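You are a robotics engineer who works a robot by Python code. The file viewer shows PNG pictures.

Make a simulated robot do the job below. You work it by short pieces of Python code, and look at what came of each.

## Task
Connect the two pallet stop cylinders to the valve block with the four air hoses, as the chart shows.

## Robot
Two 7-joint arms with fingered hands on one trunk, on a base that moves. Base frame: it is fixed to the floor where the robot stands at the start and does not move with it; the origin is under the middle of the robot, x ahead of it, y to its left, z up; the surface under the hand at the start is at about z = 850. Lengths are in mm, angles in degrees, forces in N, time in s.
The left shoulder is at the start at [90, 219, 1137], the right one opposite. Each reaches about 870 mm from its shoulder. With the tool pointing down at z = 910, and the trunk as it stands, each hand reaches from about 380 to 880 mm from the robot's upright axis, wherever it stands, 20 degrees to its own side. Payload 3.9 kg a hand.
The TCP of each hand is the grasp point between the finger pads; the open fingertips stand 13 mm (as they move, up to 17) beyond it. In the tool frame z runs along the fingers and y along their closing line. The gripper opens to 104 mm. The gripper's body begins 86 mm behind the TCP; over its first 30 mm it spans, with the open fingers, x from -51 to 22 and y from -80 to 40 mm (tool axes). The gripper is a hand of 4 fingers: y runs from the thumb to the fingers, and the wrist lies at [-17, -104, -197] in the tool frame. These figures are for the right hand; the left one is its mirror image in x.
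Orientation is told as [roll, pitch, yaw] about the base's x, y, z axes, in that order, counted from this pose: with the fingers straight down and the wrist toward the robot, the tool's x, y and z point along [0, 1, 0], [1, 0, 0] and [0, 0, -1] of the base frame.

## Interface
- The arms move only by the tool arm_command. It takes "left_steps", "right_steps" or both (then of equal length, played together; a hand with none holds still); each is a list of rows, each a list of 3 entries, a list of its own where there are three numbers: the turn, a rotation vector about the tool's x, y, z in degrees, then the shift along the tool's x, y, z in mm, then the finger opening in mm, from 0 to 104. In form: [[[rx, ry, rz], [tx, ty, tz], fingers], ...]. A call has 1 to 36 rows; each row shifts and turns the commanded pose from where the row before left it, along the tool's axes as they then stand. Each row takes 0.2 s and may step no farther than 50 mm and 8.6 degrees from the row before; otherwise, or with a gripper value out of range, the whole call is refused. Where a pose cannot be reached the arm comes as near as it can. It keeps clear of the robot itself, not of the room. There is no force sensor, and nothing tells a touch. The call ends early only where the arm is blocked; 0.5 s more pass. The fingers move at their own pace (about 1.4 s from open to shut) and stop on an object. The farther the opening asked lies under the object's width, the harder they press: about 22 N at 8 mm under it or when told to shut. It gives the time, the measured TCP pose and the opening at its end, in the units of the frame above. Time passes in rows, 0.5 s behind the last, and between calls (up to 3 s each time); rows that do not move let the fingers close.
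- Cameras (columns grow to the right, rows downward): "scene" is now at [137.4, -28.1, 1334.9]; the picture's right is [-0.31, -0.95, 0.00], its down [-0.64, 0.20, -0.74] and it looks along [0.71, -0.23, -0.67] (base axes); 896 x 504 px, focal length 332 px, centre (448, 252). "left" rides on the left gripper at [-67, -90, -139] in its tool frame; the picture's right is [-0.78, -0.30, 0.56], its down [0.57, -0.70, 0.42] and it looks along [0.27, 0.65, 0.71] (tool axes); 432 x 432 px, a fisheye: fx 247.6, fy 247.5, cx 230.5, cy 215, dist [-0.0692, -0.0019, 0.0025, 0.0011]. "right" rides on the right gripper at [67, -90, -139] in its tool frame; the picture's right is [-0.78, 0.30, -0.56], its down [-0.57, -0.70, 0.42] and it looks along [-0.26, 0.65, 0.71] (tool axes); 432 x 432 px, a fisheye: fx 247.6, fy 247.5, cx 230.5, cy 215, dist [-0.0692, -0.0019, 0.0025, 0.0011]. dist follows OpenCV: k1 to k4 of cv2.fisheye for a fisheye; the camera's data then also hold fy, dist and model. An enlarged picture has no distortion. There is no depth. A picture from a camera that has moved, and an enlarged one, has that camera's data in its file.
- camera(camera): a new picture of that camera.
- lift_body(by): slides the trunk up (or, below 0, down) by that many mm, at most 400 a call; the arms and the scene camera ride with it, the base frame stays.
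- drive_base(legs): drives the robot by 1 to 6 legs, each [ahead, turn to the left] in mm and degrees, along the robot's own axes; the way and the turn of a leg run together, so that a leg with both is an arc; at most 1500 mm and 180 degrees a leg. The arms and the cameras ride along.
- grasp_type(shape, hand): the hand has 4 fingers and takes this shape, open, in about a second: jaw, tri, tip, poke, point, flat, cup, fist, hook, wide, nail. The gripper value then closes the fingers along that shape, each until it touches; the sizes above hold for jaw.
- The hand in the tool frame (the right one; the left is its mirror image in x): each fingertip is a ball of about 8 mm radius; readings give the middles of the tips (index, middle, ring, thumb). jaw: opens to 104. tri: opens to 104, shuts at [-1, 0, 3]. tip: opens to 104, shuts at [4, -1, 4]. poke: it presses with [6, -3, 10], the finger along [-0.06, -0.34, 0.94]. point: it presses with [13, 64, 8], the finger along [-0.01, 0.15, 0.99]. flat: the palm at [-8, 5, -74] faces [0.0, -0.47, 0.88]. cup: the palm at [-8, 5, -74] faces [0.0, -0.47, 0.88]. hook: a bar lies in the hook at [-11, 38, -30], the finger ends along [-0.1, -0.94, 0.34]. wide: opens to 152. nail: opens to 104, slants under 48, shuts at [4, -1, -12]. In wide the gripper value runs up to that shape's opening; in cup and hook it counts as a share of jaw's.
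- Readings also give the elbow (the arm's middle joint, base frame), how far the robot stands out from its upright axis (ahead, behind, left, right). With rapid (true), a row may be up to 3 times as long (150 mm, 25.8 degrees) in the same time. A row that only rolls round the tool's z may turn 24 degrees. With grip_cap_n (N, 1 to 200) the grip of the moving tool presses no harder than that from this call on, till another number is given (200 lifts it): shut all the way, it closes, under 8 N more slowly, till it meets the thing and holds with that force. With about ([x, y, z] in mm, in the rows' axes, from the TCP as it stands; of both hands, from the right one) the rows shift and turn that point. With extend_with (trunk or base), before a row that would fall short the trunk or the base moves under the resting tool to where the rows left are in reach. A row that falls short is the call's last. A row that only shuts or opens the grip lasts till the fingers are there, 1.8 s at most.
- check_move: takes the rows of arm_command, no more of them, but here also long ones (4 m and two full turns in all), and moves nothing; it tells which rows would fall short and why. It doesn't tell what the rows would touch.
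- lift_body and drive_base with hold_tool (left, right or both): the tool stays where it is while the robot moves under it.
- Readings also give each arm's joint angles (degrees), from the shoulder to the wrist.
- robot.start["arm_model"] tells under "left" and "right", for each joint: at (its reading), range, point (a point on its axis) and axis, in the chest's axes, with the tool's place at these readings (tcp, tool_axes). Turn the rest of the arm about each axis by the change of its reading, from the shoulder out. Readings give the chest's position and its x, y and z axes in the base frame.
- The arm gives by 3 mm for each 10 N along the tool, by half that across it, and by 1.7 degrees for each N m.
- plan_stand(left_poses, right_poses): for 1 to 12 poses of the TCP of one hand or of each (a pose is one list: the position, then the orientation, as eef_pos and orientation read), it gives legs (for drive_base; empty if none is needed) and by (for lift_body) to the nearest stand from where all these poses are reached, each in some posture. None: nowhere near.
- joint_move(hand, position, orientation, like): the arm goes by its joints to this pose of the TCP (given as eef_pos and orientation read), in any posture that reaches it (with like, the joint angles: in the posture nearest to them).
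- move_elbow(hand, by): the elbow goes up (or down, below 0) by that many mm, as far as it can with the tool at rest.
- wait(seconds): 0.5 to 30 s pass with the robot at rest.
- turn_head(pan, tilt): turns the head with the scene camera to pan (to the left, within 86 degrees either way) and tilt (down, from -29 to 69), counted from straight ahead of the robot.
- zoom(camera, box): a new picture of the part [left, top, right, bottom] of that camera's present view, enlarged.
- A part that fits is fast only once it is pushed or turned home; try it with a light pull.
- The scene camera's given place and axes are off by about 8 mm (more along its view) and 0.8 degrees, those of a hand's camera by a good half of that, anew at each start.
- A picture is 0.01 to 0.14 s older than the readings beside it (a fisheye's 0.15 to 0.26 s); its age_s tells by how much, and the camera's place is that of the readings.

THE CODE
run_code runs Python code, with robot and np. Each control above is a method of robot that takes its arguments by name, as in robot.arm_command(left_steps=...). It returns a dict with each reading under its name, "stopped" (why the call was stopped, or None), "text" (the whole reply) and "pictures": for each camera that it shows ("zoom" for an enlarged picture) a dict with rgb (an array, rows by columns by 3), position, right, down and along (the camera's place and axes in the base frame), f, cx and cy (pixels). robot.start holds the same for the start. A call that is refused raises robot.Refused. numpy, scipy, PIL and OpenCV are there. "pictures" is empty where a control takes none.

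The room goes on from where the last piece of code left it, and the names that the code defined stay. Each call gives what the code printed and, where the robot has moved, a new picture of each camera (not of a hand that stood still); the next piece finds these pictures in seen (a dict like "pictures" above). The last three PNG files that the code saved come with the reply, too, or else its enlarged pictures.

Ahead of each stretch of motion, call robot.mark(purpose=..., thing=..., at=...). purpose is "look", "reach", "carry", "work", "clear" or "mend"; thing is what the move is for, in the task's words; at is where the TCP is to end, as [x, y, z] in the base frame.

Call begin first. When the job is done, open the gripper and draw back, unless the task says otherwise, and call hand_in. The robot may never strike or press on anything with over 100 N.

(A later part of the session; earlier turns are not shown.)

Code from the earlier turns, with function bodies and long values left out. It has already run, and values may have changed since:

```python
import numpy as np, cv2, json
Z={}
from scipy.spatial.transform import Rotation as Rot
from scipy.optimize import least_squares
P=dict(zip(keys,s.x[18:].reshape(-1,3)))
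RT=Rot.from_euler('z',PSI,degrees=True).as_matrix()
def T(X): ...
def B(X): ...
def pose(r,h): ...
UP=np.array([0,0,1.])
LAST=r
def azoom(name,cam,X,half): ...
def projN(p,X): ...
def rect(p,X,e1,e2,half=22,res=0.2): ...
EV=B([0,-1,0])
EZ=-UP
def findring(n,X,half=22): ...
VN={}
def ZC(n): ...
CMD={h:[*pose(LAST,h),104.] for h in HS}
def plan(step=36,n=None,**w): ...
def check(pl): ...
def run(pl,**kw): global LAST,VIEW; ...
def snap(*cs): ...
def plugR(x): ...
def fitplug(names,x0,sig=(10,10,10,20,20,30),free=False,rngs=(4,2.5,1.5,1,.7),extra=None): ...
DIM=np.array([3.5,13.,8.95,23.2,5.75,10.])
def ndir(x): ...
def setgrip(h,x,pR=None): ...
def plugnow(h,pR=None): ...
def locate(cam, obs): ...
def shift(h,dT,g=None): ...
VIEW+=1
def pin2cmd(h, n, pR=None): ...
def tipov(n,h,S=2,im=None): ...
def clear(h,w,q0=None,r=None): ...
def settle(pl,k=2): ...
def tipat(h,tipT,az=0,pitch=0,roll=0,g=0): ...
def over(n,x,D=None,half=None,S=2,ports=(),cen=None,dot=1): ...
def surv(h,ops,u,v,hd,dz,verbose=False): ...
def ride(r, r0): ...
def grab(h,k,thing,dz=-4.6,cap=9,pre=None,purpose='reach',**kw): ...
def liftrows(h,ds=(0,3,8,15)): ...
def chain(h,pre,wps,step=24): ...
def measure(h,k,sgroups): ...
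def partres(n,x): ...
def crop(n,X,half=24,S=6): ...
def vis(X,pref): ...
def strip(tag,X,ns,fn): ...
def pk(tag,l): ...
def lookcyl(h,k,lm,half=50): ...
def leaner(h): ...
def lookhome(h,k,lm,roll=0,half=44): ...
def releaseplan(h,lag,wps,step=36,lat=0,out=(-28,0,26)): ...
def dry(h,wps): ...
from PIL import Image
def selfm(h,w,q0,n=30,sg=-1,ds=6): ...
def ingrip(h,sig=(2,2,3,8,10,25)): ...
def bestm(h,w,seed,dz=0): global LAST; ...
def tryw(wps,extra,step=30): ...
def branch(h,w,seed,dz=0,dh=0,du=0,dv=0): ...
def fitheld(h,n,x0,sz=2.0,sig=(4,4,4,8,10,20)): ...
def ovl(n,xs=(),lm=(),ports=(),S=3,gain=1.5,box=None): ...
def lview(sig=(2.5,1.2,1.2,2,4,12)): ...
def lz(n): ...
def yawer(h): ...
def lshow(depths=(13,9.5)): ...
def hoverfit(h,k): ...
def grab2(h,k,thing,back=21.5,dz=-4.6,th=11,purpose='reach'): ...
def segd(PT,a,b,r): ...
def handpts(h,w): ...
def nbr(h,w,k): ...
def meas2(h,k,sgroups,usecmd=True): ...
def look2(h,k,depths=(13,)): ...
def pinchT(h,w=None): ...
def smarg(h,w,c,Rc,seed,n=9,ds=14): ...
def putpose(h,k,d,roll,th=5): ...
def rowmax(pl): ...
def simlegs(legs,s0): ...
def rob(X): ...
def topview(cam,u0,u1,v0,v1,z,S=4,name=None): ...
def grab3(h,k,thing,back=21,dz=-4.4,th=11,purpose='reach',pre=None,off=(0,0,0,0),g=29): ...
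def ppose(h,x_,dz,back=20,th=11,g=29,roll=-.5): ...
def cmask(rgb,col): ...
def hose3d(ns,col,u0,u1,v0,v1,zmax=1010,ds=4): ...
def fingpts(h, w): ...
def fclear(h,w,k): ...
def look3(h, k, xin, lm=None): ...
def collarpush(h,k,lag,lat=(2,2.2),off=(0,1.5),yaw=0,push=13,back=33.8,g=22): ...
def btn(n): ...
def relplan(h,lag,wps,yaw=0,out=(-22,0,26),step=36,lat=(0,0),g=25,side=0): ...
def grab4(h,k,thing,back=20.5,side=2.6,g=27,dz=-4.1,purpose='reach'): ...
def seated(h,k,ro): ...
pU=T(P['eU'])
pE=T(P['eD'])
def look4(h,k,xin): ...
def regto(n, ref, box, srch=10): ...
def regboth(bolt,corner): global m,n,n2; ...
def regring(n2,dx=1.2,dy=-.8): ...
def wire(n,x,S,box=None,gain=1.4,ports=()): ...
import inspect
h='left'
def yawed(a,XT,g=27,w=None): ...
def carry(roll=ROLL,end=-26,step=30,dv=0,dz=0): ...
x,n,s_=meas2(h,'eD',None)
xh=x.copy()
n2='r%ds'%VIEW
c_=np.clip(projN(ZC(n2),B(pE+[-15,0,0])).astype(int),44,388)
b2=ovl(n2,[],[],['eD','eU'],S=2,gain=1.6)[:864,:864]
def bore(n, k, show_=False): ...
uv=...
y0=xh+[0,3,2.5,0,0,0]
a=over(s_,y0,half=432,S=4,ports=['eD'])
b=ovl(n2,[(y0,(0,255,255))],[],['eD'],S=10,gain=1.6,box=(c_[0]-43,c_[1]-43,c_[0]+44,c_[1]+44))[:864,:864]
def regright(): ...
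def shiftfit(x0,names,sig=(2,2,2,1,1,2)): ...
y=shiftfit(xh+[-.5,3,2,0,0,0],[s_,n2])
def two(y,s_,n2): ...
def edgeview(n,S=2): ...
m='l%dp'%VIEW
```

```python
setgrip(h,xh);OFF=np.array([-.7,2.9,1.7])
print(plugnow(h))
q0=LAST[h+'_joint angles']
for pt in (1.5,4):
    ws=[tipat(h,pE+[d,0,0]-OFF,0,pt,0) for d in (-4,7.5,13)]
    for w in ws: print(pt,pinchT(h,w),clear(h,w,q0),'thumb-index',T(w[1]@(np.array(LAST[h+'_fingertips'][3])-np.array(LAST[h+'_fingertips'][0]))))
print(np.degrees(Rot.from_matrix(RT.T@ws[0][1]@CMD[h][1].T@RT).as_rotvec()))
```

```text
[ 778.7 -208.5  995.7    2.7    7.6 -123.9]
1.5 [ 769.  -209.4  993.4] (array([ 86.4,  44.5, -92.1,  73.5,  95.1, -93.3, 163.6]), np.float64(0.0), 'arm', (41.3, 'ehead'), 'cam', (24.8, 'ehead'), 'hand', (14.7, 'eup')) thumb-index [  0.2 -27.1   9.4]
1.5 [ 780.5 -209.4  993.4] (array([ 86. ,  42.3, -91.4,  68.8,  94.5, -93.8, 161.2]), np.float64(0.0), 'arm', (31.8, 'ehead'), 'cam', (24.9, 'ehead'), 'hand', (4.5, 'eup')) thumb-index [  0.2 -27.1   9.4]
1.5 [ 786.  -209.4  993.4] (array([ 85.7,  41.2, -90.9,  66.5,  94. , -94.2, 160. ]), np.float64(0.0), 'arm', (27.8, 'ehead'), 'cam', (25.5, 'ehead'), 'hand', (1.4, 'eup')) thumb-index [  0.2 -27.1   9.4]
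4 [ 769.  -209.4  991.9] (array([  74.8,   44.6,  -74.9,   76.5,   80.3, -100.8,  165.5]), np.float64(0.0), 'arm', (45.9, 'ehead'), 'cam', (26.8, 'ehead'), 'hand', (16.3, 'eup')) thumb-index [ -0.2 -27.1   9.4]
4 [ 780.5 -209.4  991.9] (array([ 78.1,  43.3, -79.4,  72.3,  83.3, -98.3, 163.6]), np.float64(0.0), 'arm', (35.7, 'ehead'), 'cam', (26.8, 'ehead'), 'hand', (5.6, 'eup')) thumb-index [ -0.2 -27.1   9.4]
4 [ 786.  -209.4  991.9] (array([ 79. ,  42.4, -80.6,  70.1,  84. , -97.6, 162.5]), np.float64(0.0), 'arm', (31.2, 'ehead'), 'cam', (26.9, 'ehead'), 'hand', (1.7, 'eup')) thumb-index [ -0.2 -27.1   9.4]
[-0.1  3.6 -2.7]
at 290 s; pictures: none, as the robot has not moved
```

```python
w=tipat(h,pE+[-4.5,0,0]-OFF,0,2,0)
pl=settle(plan(n=5,**{h:[w]}),1);rowmax(pl);check({h:pl[h]+[tipat(h,pE+[13,0,0]-OFF,0,2,0)]})
robot.mark(purpose='carry',thing='red hose plug to exit stop DOWN port',at=list(w[0]))
r=run(pl)
snap()
x,n,s_=meas2(h,'eD',None);xh=x.copy()
```

```text
left 6 max turn 1.8 shift 2.2
every row is in reach
left fingertips at the last pose, as now bent (base frame): [[732.0, -346.0, 991.0], [713.0, -347.0, 1039.0], [695.0, -350.0, 1045.0], [727.0, -372.0, 1000.0]]
t 291.2 stopped None chest z 1253.7
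  left pinchT [ 766.6 -208.7  994. ] err [-1.7  0.7  0.9] rot [ 0.08 -0.55  0.1 ] w 10.9 tips [-7.9, 11.3, -12.2] [0.1, -16.2, -13.8] q [64.3, 38.4, -56.2, 73.9, 65.6, -112.0, 161.3] elb [ 488.5  -30.6 1183.3]
hand cam [ 782.5 -211.   988.1   -1.6   13.  -135.4] [50] 0.61 tip-port [-9.4 -2.9 -4.4]
  tips in plug frame [array([-13.5,  13.3,   4.3]), array([-10.5, -13.8,  13.2])] origin in tool [-16.9  -4.9  -6.3] dir [-0.92  -0.369 -0.13 ] roll -135.4
held fit [ 798.5 -212.1  994.1   -2.8   -0.6 -129.5] [24] 0.78
  tips in plug frame [array([-30.4,  13.4,  -5.2]), array([-29. , -13.7,   4.2])] origin in tool [-31.8 -12.2 -10.4] dir [-0.939 -0.329  0.104] roll -129.5
tip-port [ 6.9 -4.3 -1.5]
at 291 s; pictures: scene, left, a.png
```

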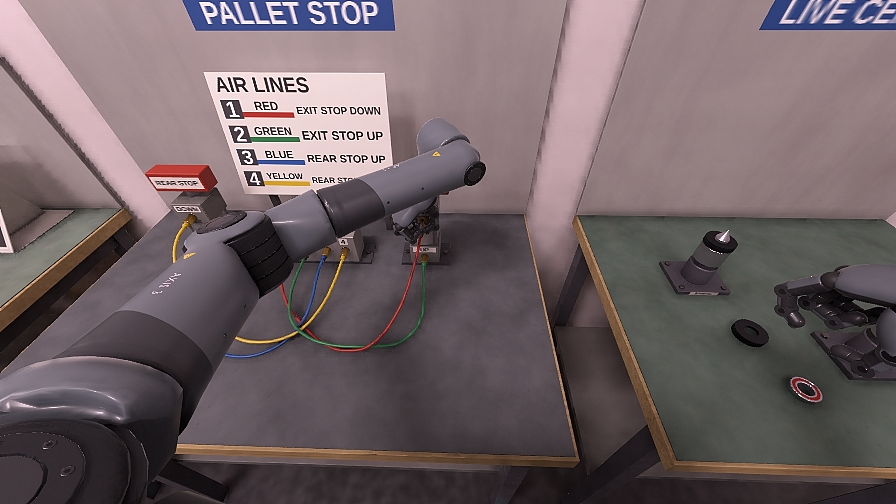

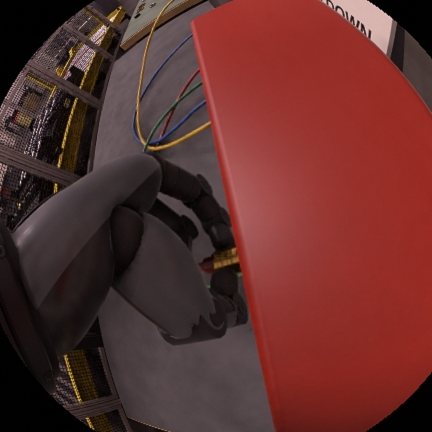

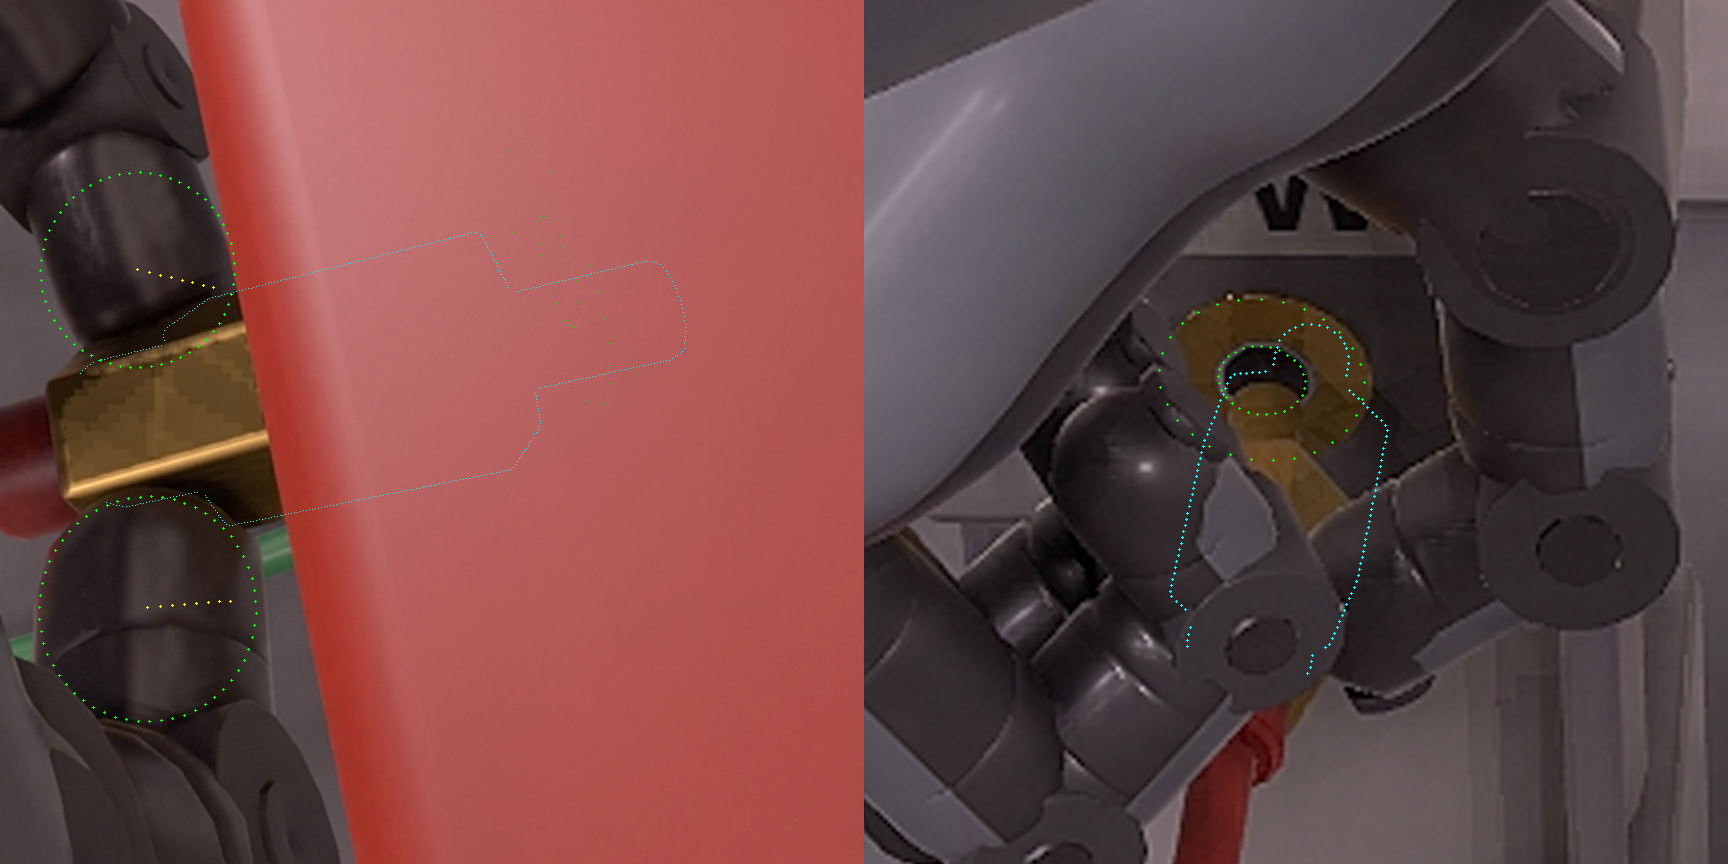

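```python
xh=plugnow(h);print(xh)
Image.fromarray(tipov(n,h,im=ovl(n,[(xh,(0,255,255))],S=2,gain=1.3))[150:700,:600]).save('b.png')
uv=bore(s_,'eD');locate('scene',[(s_,P['eD'],uv)])
n2='r%ds'%VIEW;azoom(n2,'right',B(pE+[-15,0,0]),36);VN[('right',VIEW)]=VN[('right',88)].copy()
# register the side camera on the DOWN label as seen in the last view
VN[('right',100)]=VN[('right',88)].copy();P['labD']=B(pE+[1,-18,16])
uv,s=regto(n2,'r100s',(P['labD'],9),srch=6);print(uv,projN(ZC(n2),P['labD']),s)
y=xh+np.r_[OFF+[-1.5,-.5,-.5],0,0,0]
two(y,s_,n2);print(y[:3]+13*ndir(y)-pE)
```

```text
[ 787.7 -211.3  993.3    0.     2.  -123.9]
bore [24.8  0.4 -0.1]
VN ('scene', 101) [-0.18  0.03 -0.01 -0.   -0.02 -0.  ] res [-0.  0.]
[294.  287.8] [293.7 287.1] 0.3950975
[-6.  -0.5 -0.5]
at 291 s; pictures: b.png, a.png
```

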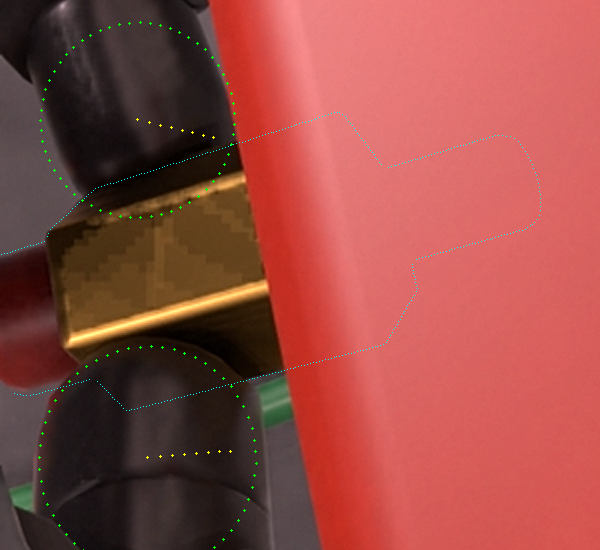

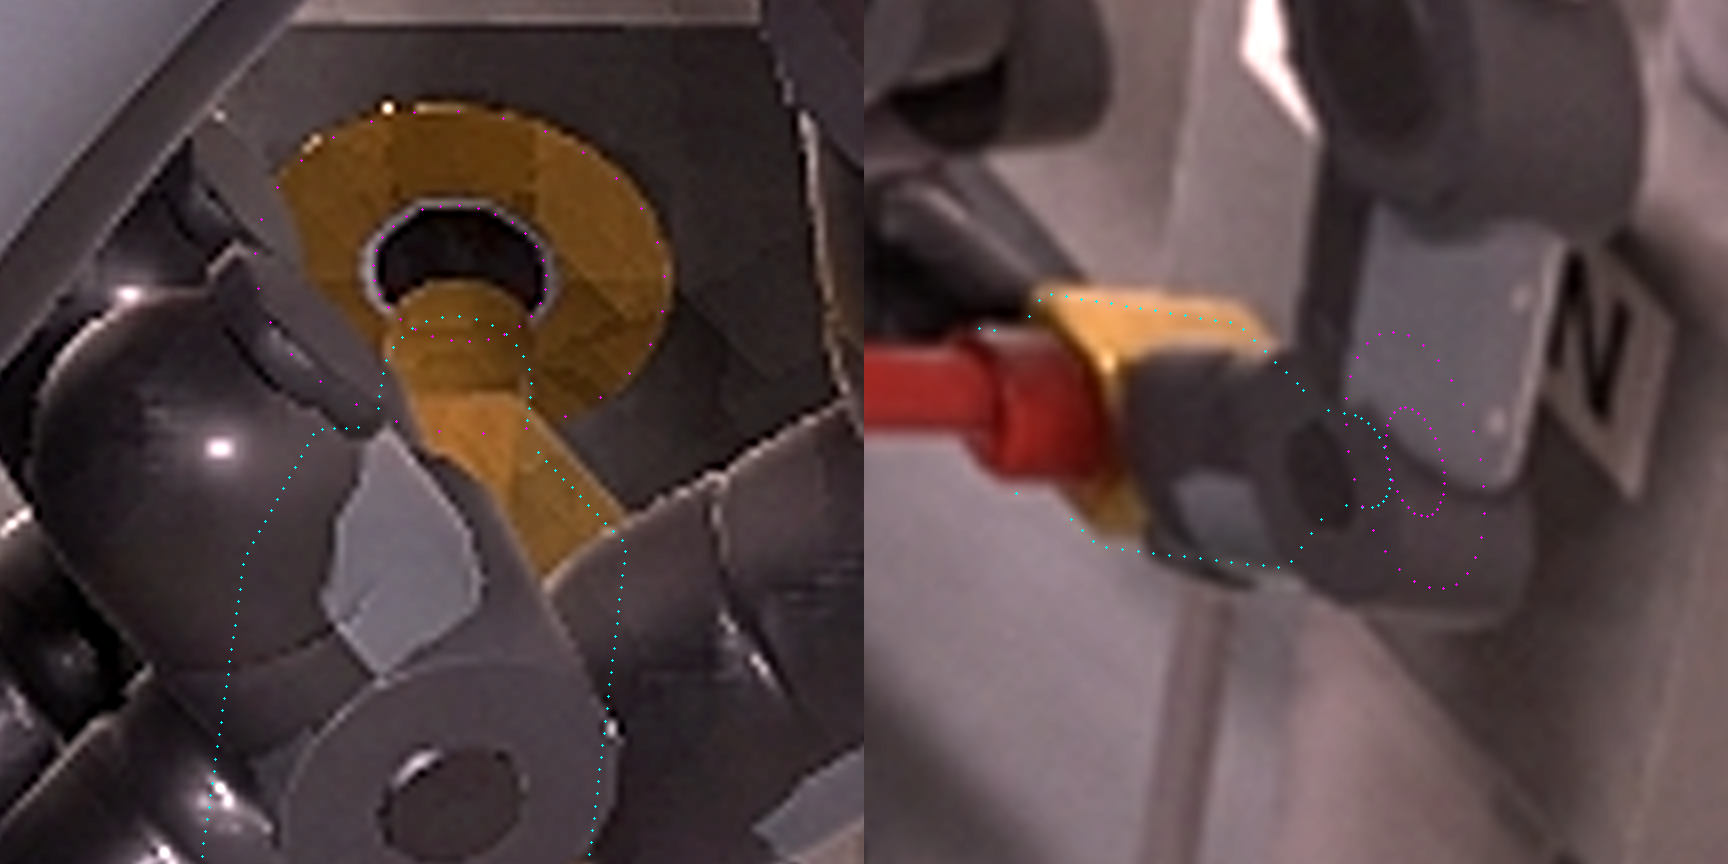

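```python
def collarpts(x):
    Rp=plugR(np.r_[x[:5],0]);a=np.linspace(0,2*np.pi,36)[:,None];out=[]
    for d,rr in ((-23.2,5.75),(-32.2,5.75)):
        out.append(B(x[:3])+d*Rp[:,0]+rr*(np.cos(a)*Rp[:,1]+np.sin(a)*Rp[:,2]))
    return np.vstack(out)
def tall(s_,y,S=6):
    im=ovl(s_,[(y,(0,255,255))],[],['eD'],S=S,gain=1.9)
    for q in projN(ZC(s_),collarpts(y))*S: cv2.circle(im,(int(q[0]),int(q[1])),1,(255,255,0),-1)
    d_=(projN(ZC(s_),B(y[:3]+[-12,0,0]))*S).astype(int);return im[d_[1]-432:d_[1]+432,d_[0]-280:d_[0]+280]
y100=np.array([777.5,-205.6,997.8,2.2,7.2,-124.])
ya=y+[0.5,0,1.6,0,0,0];yb=y+[0.3,0,1.6,0,3,0]
Image.fromarray(np.hstack([tall('s100f',y100),tall(s_,ya),tall(s_,yb)])).save('a.png')
```

```text
at 291 s; pictures: a.png
```

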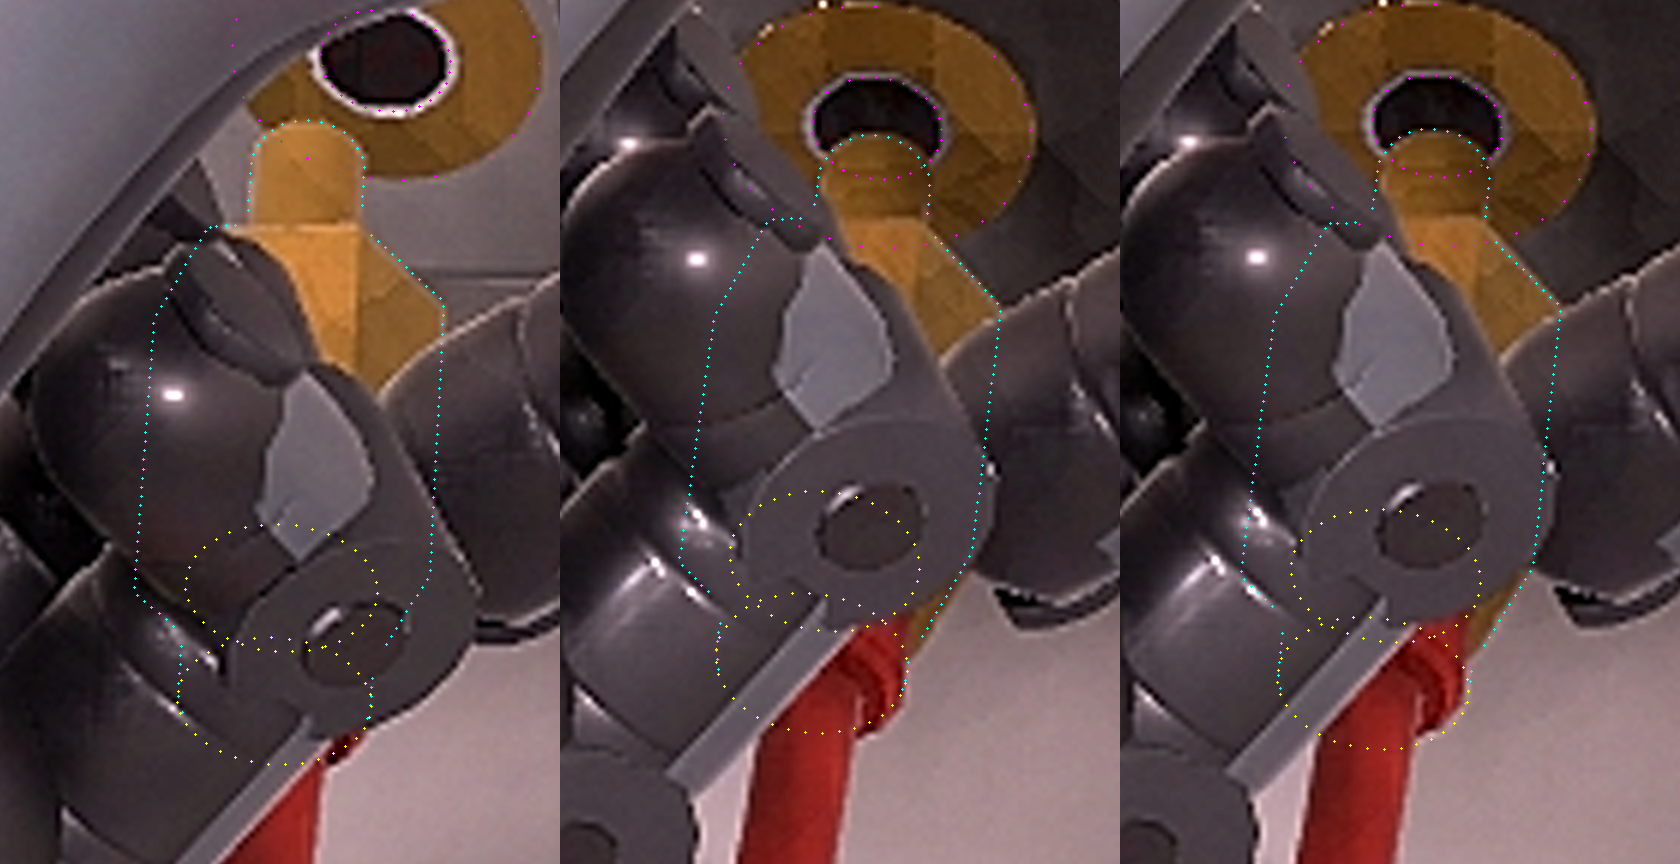

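```python
cor=np.array([0,.6,-1.3])
ws=[shift(h,np.array([d,0,dz])+cor*f) for d,f,dz in ((1,.7,0),(2.5,1,0),(4,1,0),(5.7,1,0),(7.5,1,0),(9.5,1,.2),(11.3,1,.4),(12.8,1,.6))]
pl=settle({h:ws},1);check(pl)
robot.mark(purpose='work',thing='red hose plug into exit stop DOWN port',at=list(ws[-1][0]))
c_before=pinchT(h,pose(LAST,h)+(0,)) if isinstance(pose(LAST,h),tuple) else None
r=run(pl)
snap()
def view3(off=(0,0,0),dp=1.2):
    global n,s_,n2
    xh=plugnow(h);n='l%df'%VIEW;azoom(n,h,B(xh[:3]+[-12,0,0]),50);pin2cmd(h,n)
    s_='s%df'%VIEW;azoom(s_,'scene',B(pE+[-5,0,0]),42)
    n2='r%ds'%VIEW;azoom(n2,'right',B(pE+[-15,0,0]),36);VN[('right',VIEW)]=VN[('right',88)].copy()
    y=xh+np.r_[off,0,dp,0];print('assumed tip-port',y[:3]+13*ndir(y)-pE)
    c_=np.clip(projN(ZC(n2),B(pE+[-15,0,0])).astype(int),44,388)
    b=ovl(n2,[(y,(0,255,255))],[],['eD'],S=10,gain=1.6,box=(c_[0]-43,c_[1]-43,c_[0]+44,c_[1]+44))[:864,:864]
    Image.fromarray(np.hstack([tall(s_,y),b])).save('a.png')
    Image.fromarray(tipov(n,h,im=ovl(n,[(xh,(0,255,255))],S=2,gain=1.3))[150:750,:700]).save('b.png')
view3(OFF+[-1.3,-.5,1.2])
```

```text
every row is in reach
left fingertips at the last pose, as now bent (base frame): [[728.0, -344.0, 990.0], [709.0, -346.0, 1038.0], [690.0, -348.0, 1044.0], [723.0, -370.0, 1000.0]]
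t 293.2 stopped None chest z 1252.7
  left pinchT [ 776.8 -209.2  993.5] err [-4.3 -0.3  1.1] rot [ 0.21 -0.61  0.23] w 8.2 tips [-7.5, 10.7, -10.6] [1.5, -13.0, -15.1] q [65.6, 36.8, -56.9, 69.8, 65.1, -110.9, 159.3] elb [ 497.3  -41.9 1190.2]
assumed tip-port [7.  0.1 0.8]
at 293 s; pictures: scene, left, a.png, b.png
```

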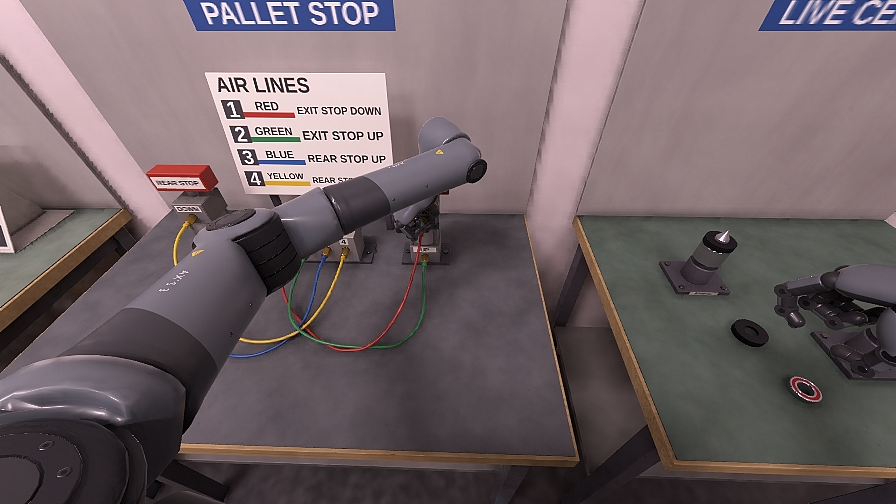

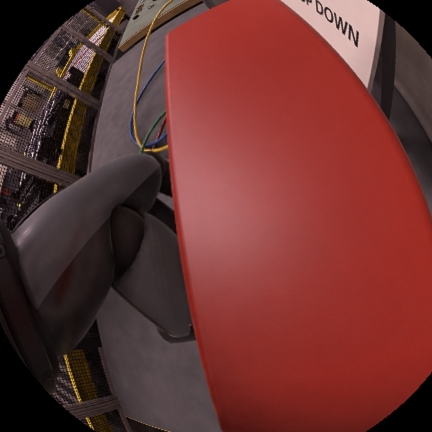

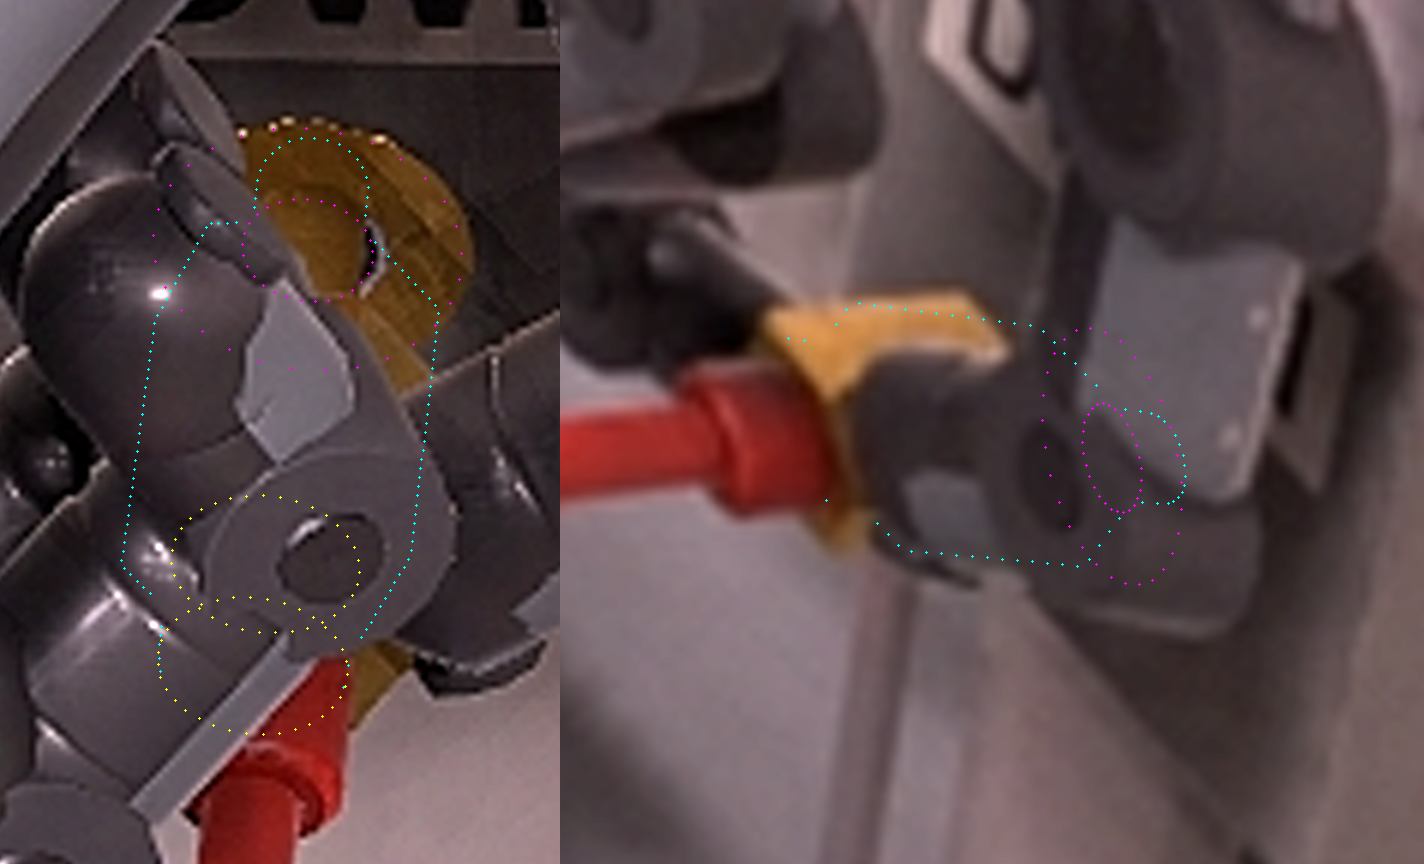

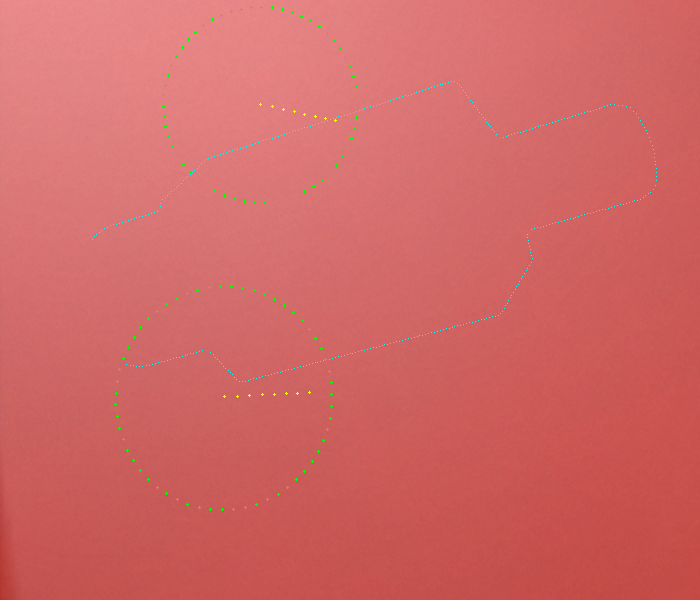

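```python
def ringreg(n,ref='s101f'):
    # register a head-camera zoom on the port's ring and the label's lower edge, as seen in the reference
    a,g=rect(ZC(n),P['eD'],EV,EZ,14);f=a.astype(np.float32);br=cv2.GaussianBlur((f[...,0]-f[...,2])/(f.sum(2)+60),(0,0),1.);st=g[1]-g[0]
    from scipy.ndimage import map_coordinates as mc
    an=np.radians(np.arange(-115,12,4));rs=np.arange(7.5,12,.05);pts=[]
    for t in an:
        pr=mc(br,[(rs*np.sin(t)-g[0])/st,(rs*np.cos(t)-g[0])/st],order=1);i=np.argmin(np.gradient(pr));pts.append([rs[i]*np.cos(t),rs[i]*np.sin(t)])
    pts=np.array(pts);return pts
p1=ringreg('s101f');p2=ringreg(s_)
def regscene(n):
    p2=ringreg(n);d=np.linalg.norm(p2,axis=1)-np.linalg.norm(p1,axis=1);A=p1/np.linalg.norm(p1,axis=1)[:,None]
    s=least_squares(lambda t:(A@t-d)/.1,[0,0],loss='cauchy');print('ring shift',s.x.round(2),np.median(abs(s.fun)).round(2))
    locate('scene',[(n,P['eD'],projN(ZC(n),P['eD']+s.x[0]*EV+s.x[1]*EZ))])
print(np.linalg.norm(p1,axis=1).round(1));regscene(s_)
def fromtip(t,az,pt,ro): 
    x=np.r_[0,0,0,az,pt,ro].astype(float);x[:3]=pE+np.array(t)-13*ndir(x);return x
def both(y,s_,n2):
    c_=np.clip(projN(ZC(n2),B(pE+[-15,0,0])).astype(int),44,388)
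    im=ovl(n2,[(y,(0,255,255))],[],['eD'],S=10,gain=1.6)
    for q in projN(ZC(n2),collarpts(y))*10: cv2.circle(im,(int(q[0]),int(q[1])),1,(255,255,0),-1)
    im=im[(c_[1]-43)*10:(c_[1]+44)*10,(c_[0]-50)*10:(c_[0]+37)*10][:864,:864]
    Image.fromarray(np.hstack([tall(s_,y),im])).save('a.png')
y=fromtip([-.3,.5,2],2,10,-130);both(y,s_,n2)
```

```text
[10.3 10.4  9.9 10.3 10.4  9.5  9.5  9.5 10.5 10.5 10.4 10.5 10.5 10.6 10.5 10.5 10.6 10.6 10.6 10.6 10.5 10.5 10.5 10.6 10.4 10.4 10.3 10.4  9.7  9.7 10.3
  9.6]
ring shift [0.4 0. ] 2.18
VN ('scene', 102) [-0.17 -0.01 -0.01  0.   -0.02 -0.  ] res [-0. -0.]
at 293 s; pictures: a.png
```

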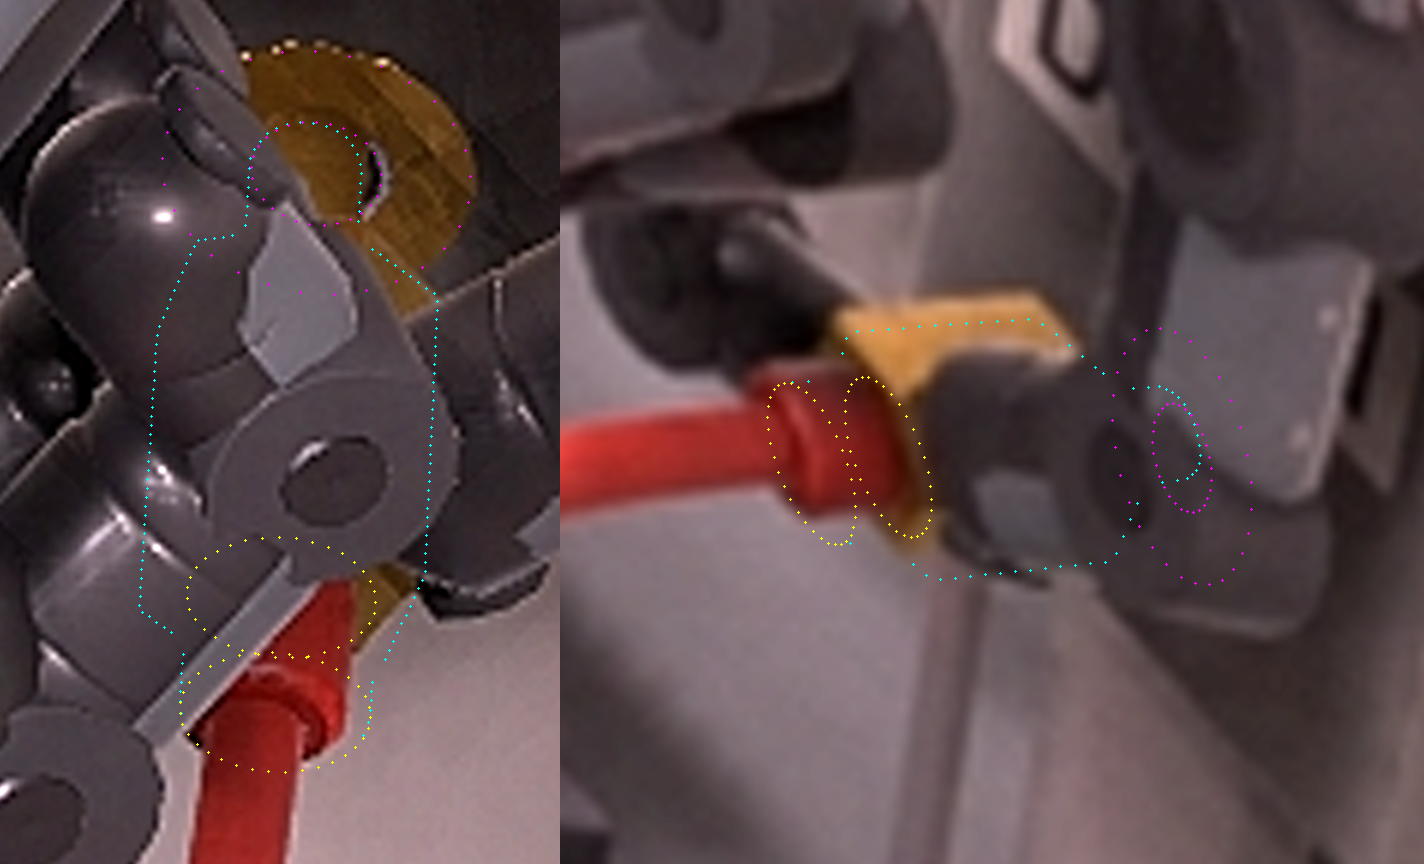

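```python
VN[('right',100)]=VN[('right',88)].copy()
P['kA']=B(pE+[1,-36,-17]);P['kB']=B([824,-269,1051]);P['kC']=B(pE+[60,-36,-17])
def ringR(n):
    im=np.clip(cv2.resize(Z[n]['rgb'],None,fx=16,fy=16,interpolation=cv2.INTER_CUBIC)*1.9,0,255).astype(np.uint8);a=np.linspace(0,2*np.pi,50)[:,None]
    for q in (projN(ZC(n),P['eD']+10.0*(np.cos(a)*EV+np.sin(a)*UP)))*16: cv2.circle(im,(int(q[0]),int(q[1])),1,(255,0,255),-1)
    c=(projN(ZC(n),P['eD'])*16).astype(int);return im[c[1]-300:c[1]+300,c[0]-200:c[0]+200]
for nn in ('r101s','r102s'):
    for k in ('kA','kB','kC'):
        try:
            uv,s=regto(nn,'r100s',(P[k],14),srch=6);print(nn,k,(uv-projN(ZC(nn),P[k])).round(2),round(s,3))
        except Exception as e: print(nn,k,'fail')
Image.fromarray(np.hstack([ringR('r100s'),cv2.resize(ovl('r100s',[],['kA','kB','kC'],['eD'],S=2,gain=1.6),(600,600)),cv2.resize(ovl('r102s',[],['kA','kB','kC'],['eD'],S=2,gain=1.6),(600,600))])).save('a.png')
```

```text
r101s kA [0.  0.4] 0.877
r101s kB [-0.3 -0.1] 0.969
r101s kC [-0.  -0.1] 0.964
r102s kA [-1.4  0.3] 0.886
r102s kB [-1.3 -0.1] 0.964
r102s kC [-1.1 -0.6] 0.954
at 293 s; pictures: a.png
```

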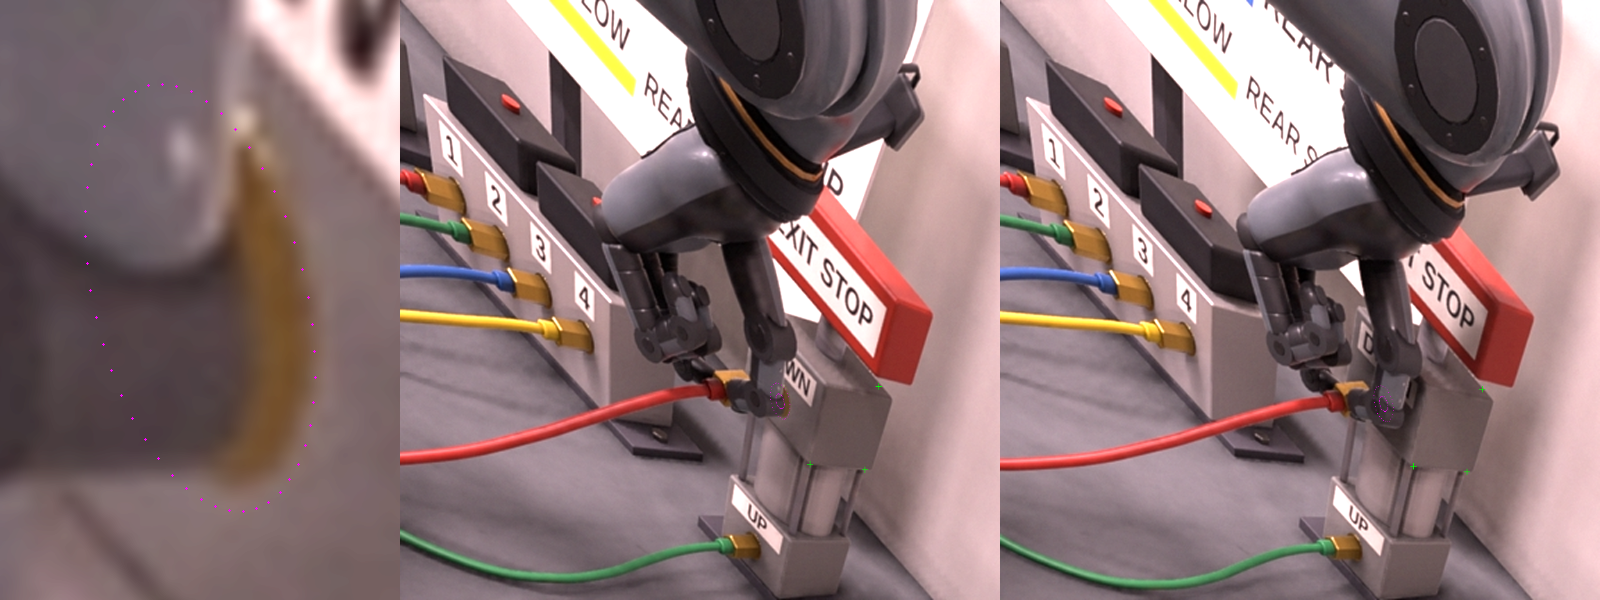

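```python
uv0=projN(ZC('r100s'),P['eD'])+[.2,-1.2];locate('right',[('r100s',P['eD'],uv0)])
def regR(n2):
    obs=[]
    for k in ('kA','kB','kC'):
        uv,s=regto(n2,'r100s',(P[k],14),srch=6)
        if s>.8:obs.append((n2,P[k],uv))
    locate('right',obs)
ws=[shift(h,d) for d in ([-2.5,0,0],[-5,0,-.5],[-6.5,-.3,-2],[-7,-.4,-3.2])]
robot.mark(purpose='mend',thing='red hose plug off the lip of exit stop DOWN port',at=list(ws[-1][0]))
r=run(settle({h:ws},1))
def view4(t,az,pt,ro):
    global s_,n2
    snap('scene','right');s_='s%df'%VIEW;azoom(s_,'scene',B(pE+[-5,0,0]),42);regscene(s_)
    n2='r%ds'%VIEW;azoom(n2,'right',B(pE+[-15,0,0]),36);VN[('right',VIEW)]=VN[('right',100)].copy();regR(n2)
    y=fromtip(t,az,pt,ro);both(y,s_,n2);return y
y=view4([-3,0,0],1.2,10.5,-130)
```

```text
VN ('right', 100) [-0.35 -0.24 -0.41  0.04 -0.03 -0.01] res [-0.1 -0.1]
t 294.5 stopped None chest z 1251.5
  left pinchT [ 773.4 -210.1  990.3] err [-0.9 -0.8  1.1] rot [ 0.16 -0.12  0.09] w 7.5 tips [-7.9, 10.3, -10.7] [-0.3, -15.6, -14.3] q [65.0, 37.1, -56.5, 70.8, 65.2, -111.3, 159.8] elb [ 493.5  -41.7 1184.4]
ring shift [ 0.4 -0.1] 0.79
VN ('scene', 103) [-0.17  0.05 -0.01 -0.   -0.02 -0.  ] res [-0.  0.]
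VN ('right', 103) [-0.23 -0.57 -0.77  0.07 -0.03 -0.01] res [ 0.  -0.4 -0.1  0.2]
at 294 s; pictures: scene, a.png
```

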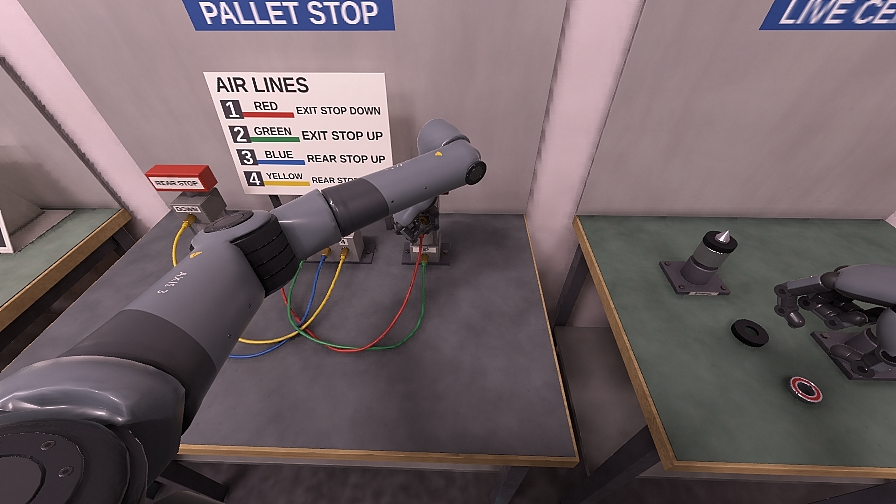

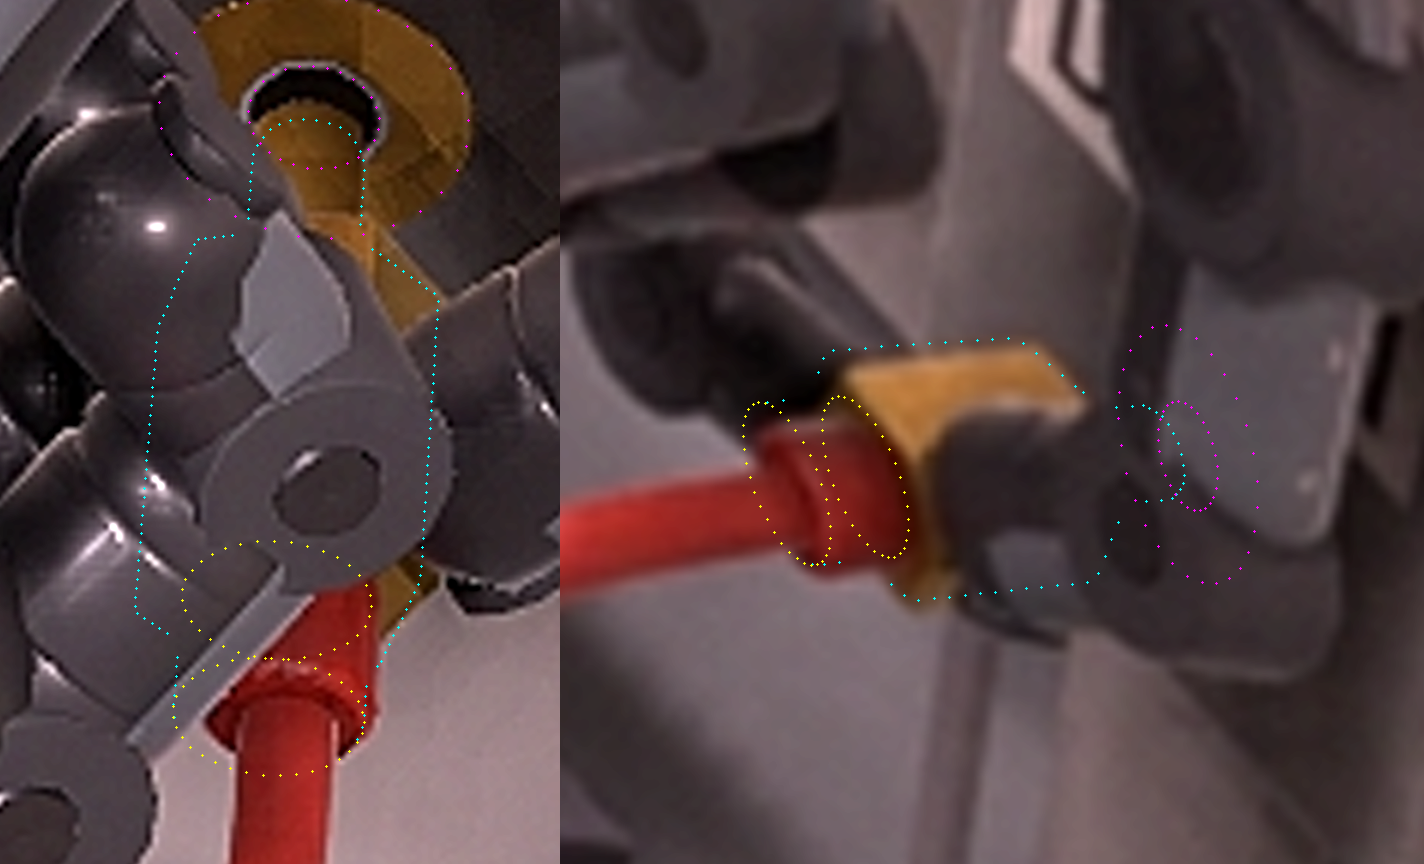

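```python
y=fromtip([-1.8,0,.4],2.7,13,-130);both(y,s_,n2)
d_=projN(ZC(s_),B(pE+[-4,0,0])).astype(int)
Image.fromarray(np.hstack([ovl(s_,xs,[],ps,S=12,gain=2.3,box=(d_[0]-33,d_[1]-33,d_[0]+33,d_[1]+33)) for xs,ps in (([],[]),([(y,(0,255,255))],['eD']))])).save('b.png')
print(DIM)
```

```text
[ 3.5 13.   8.9 23.2  5.8 10. ]
at 294 s; pictures: a.png, b.png
```

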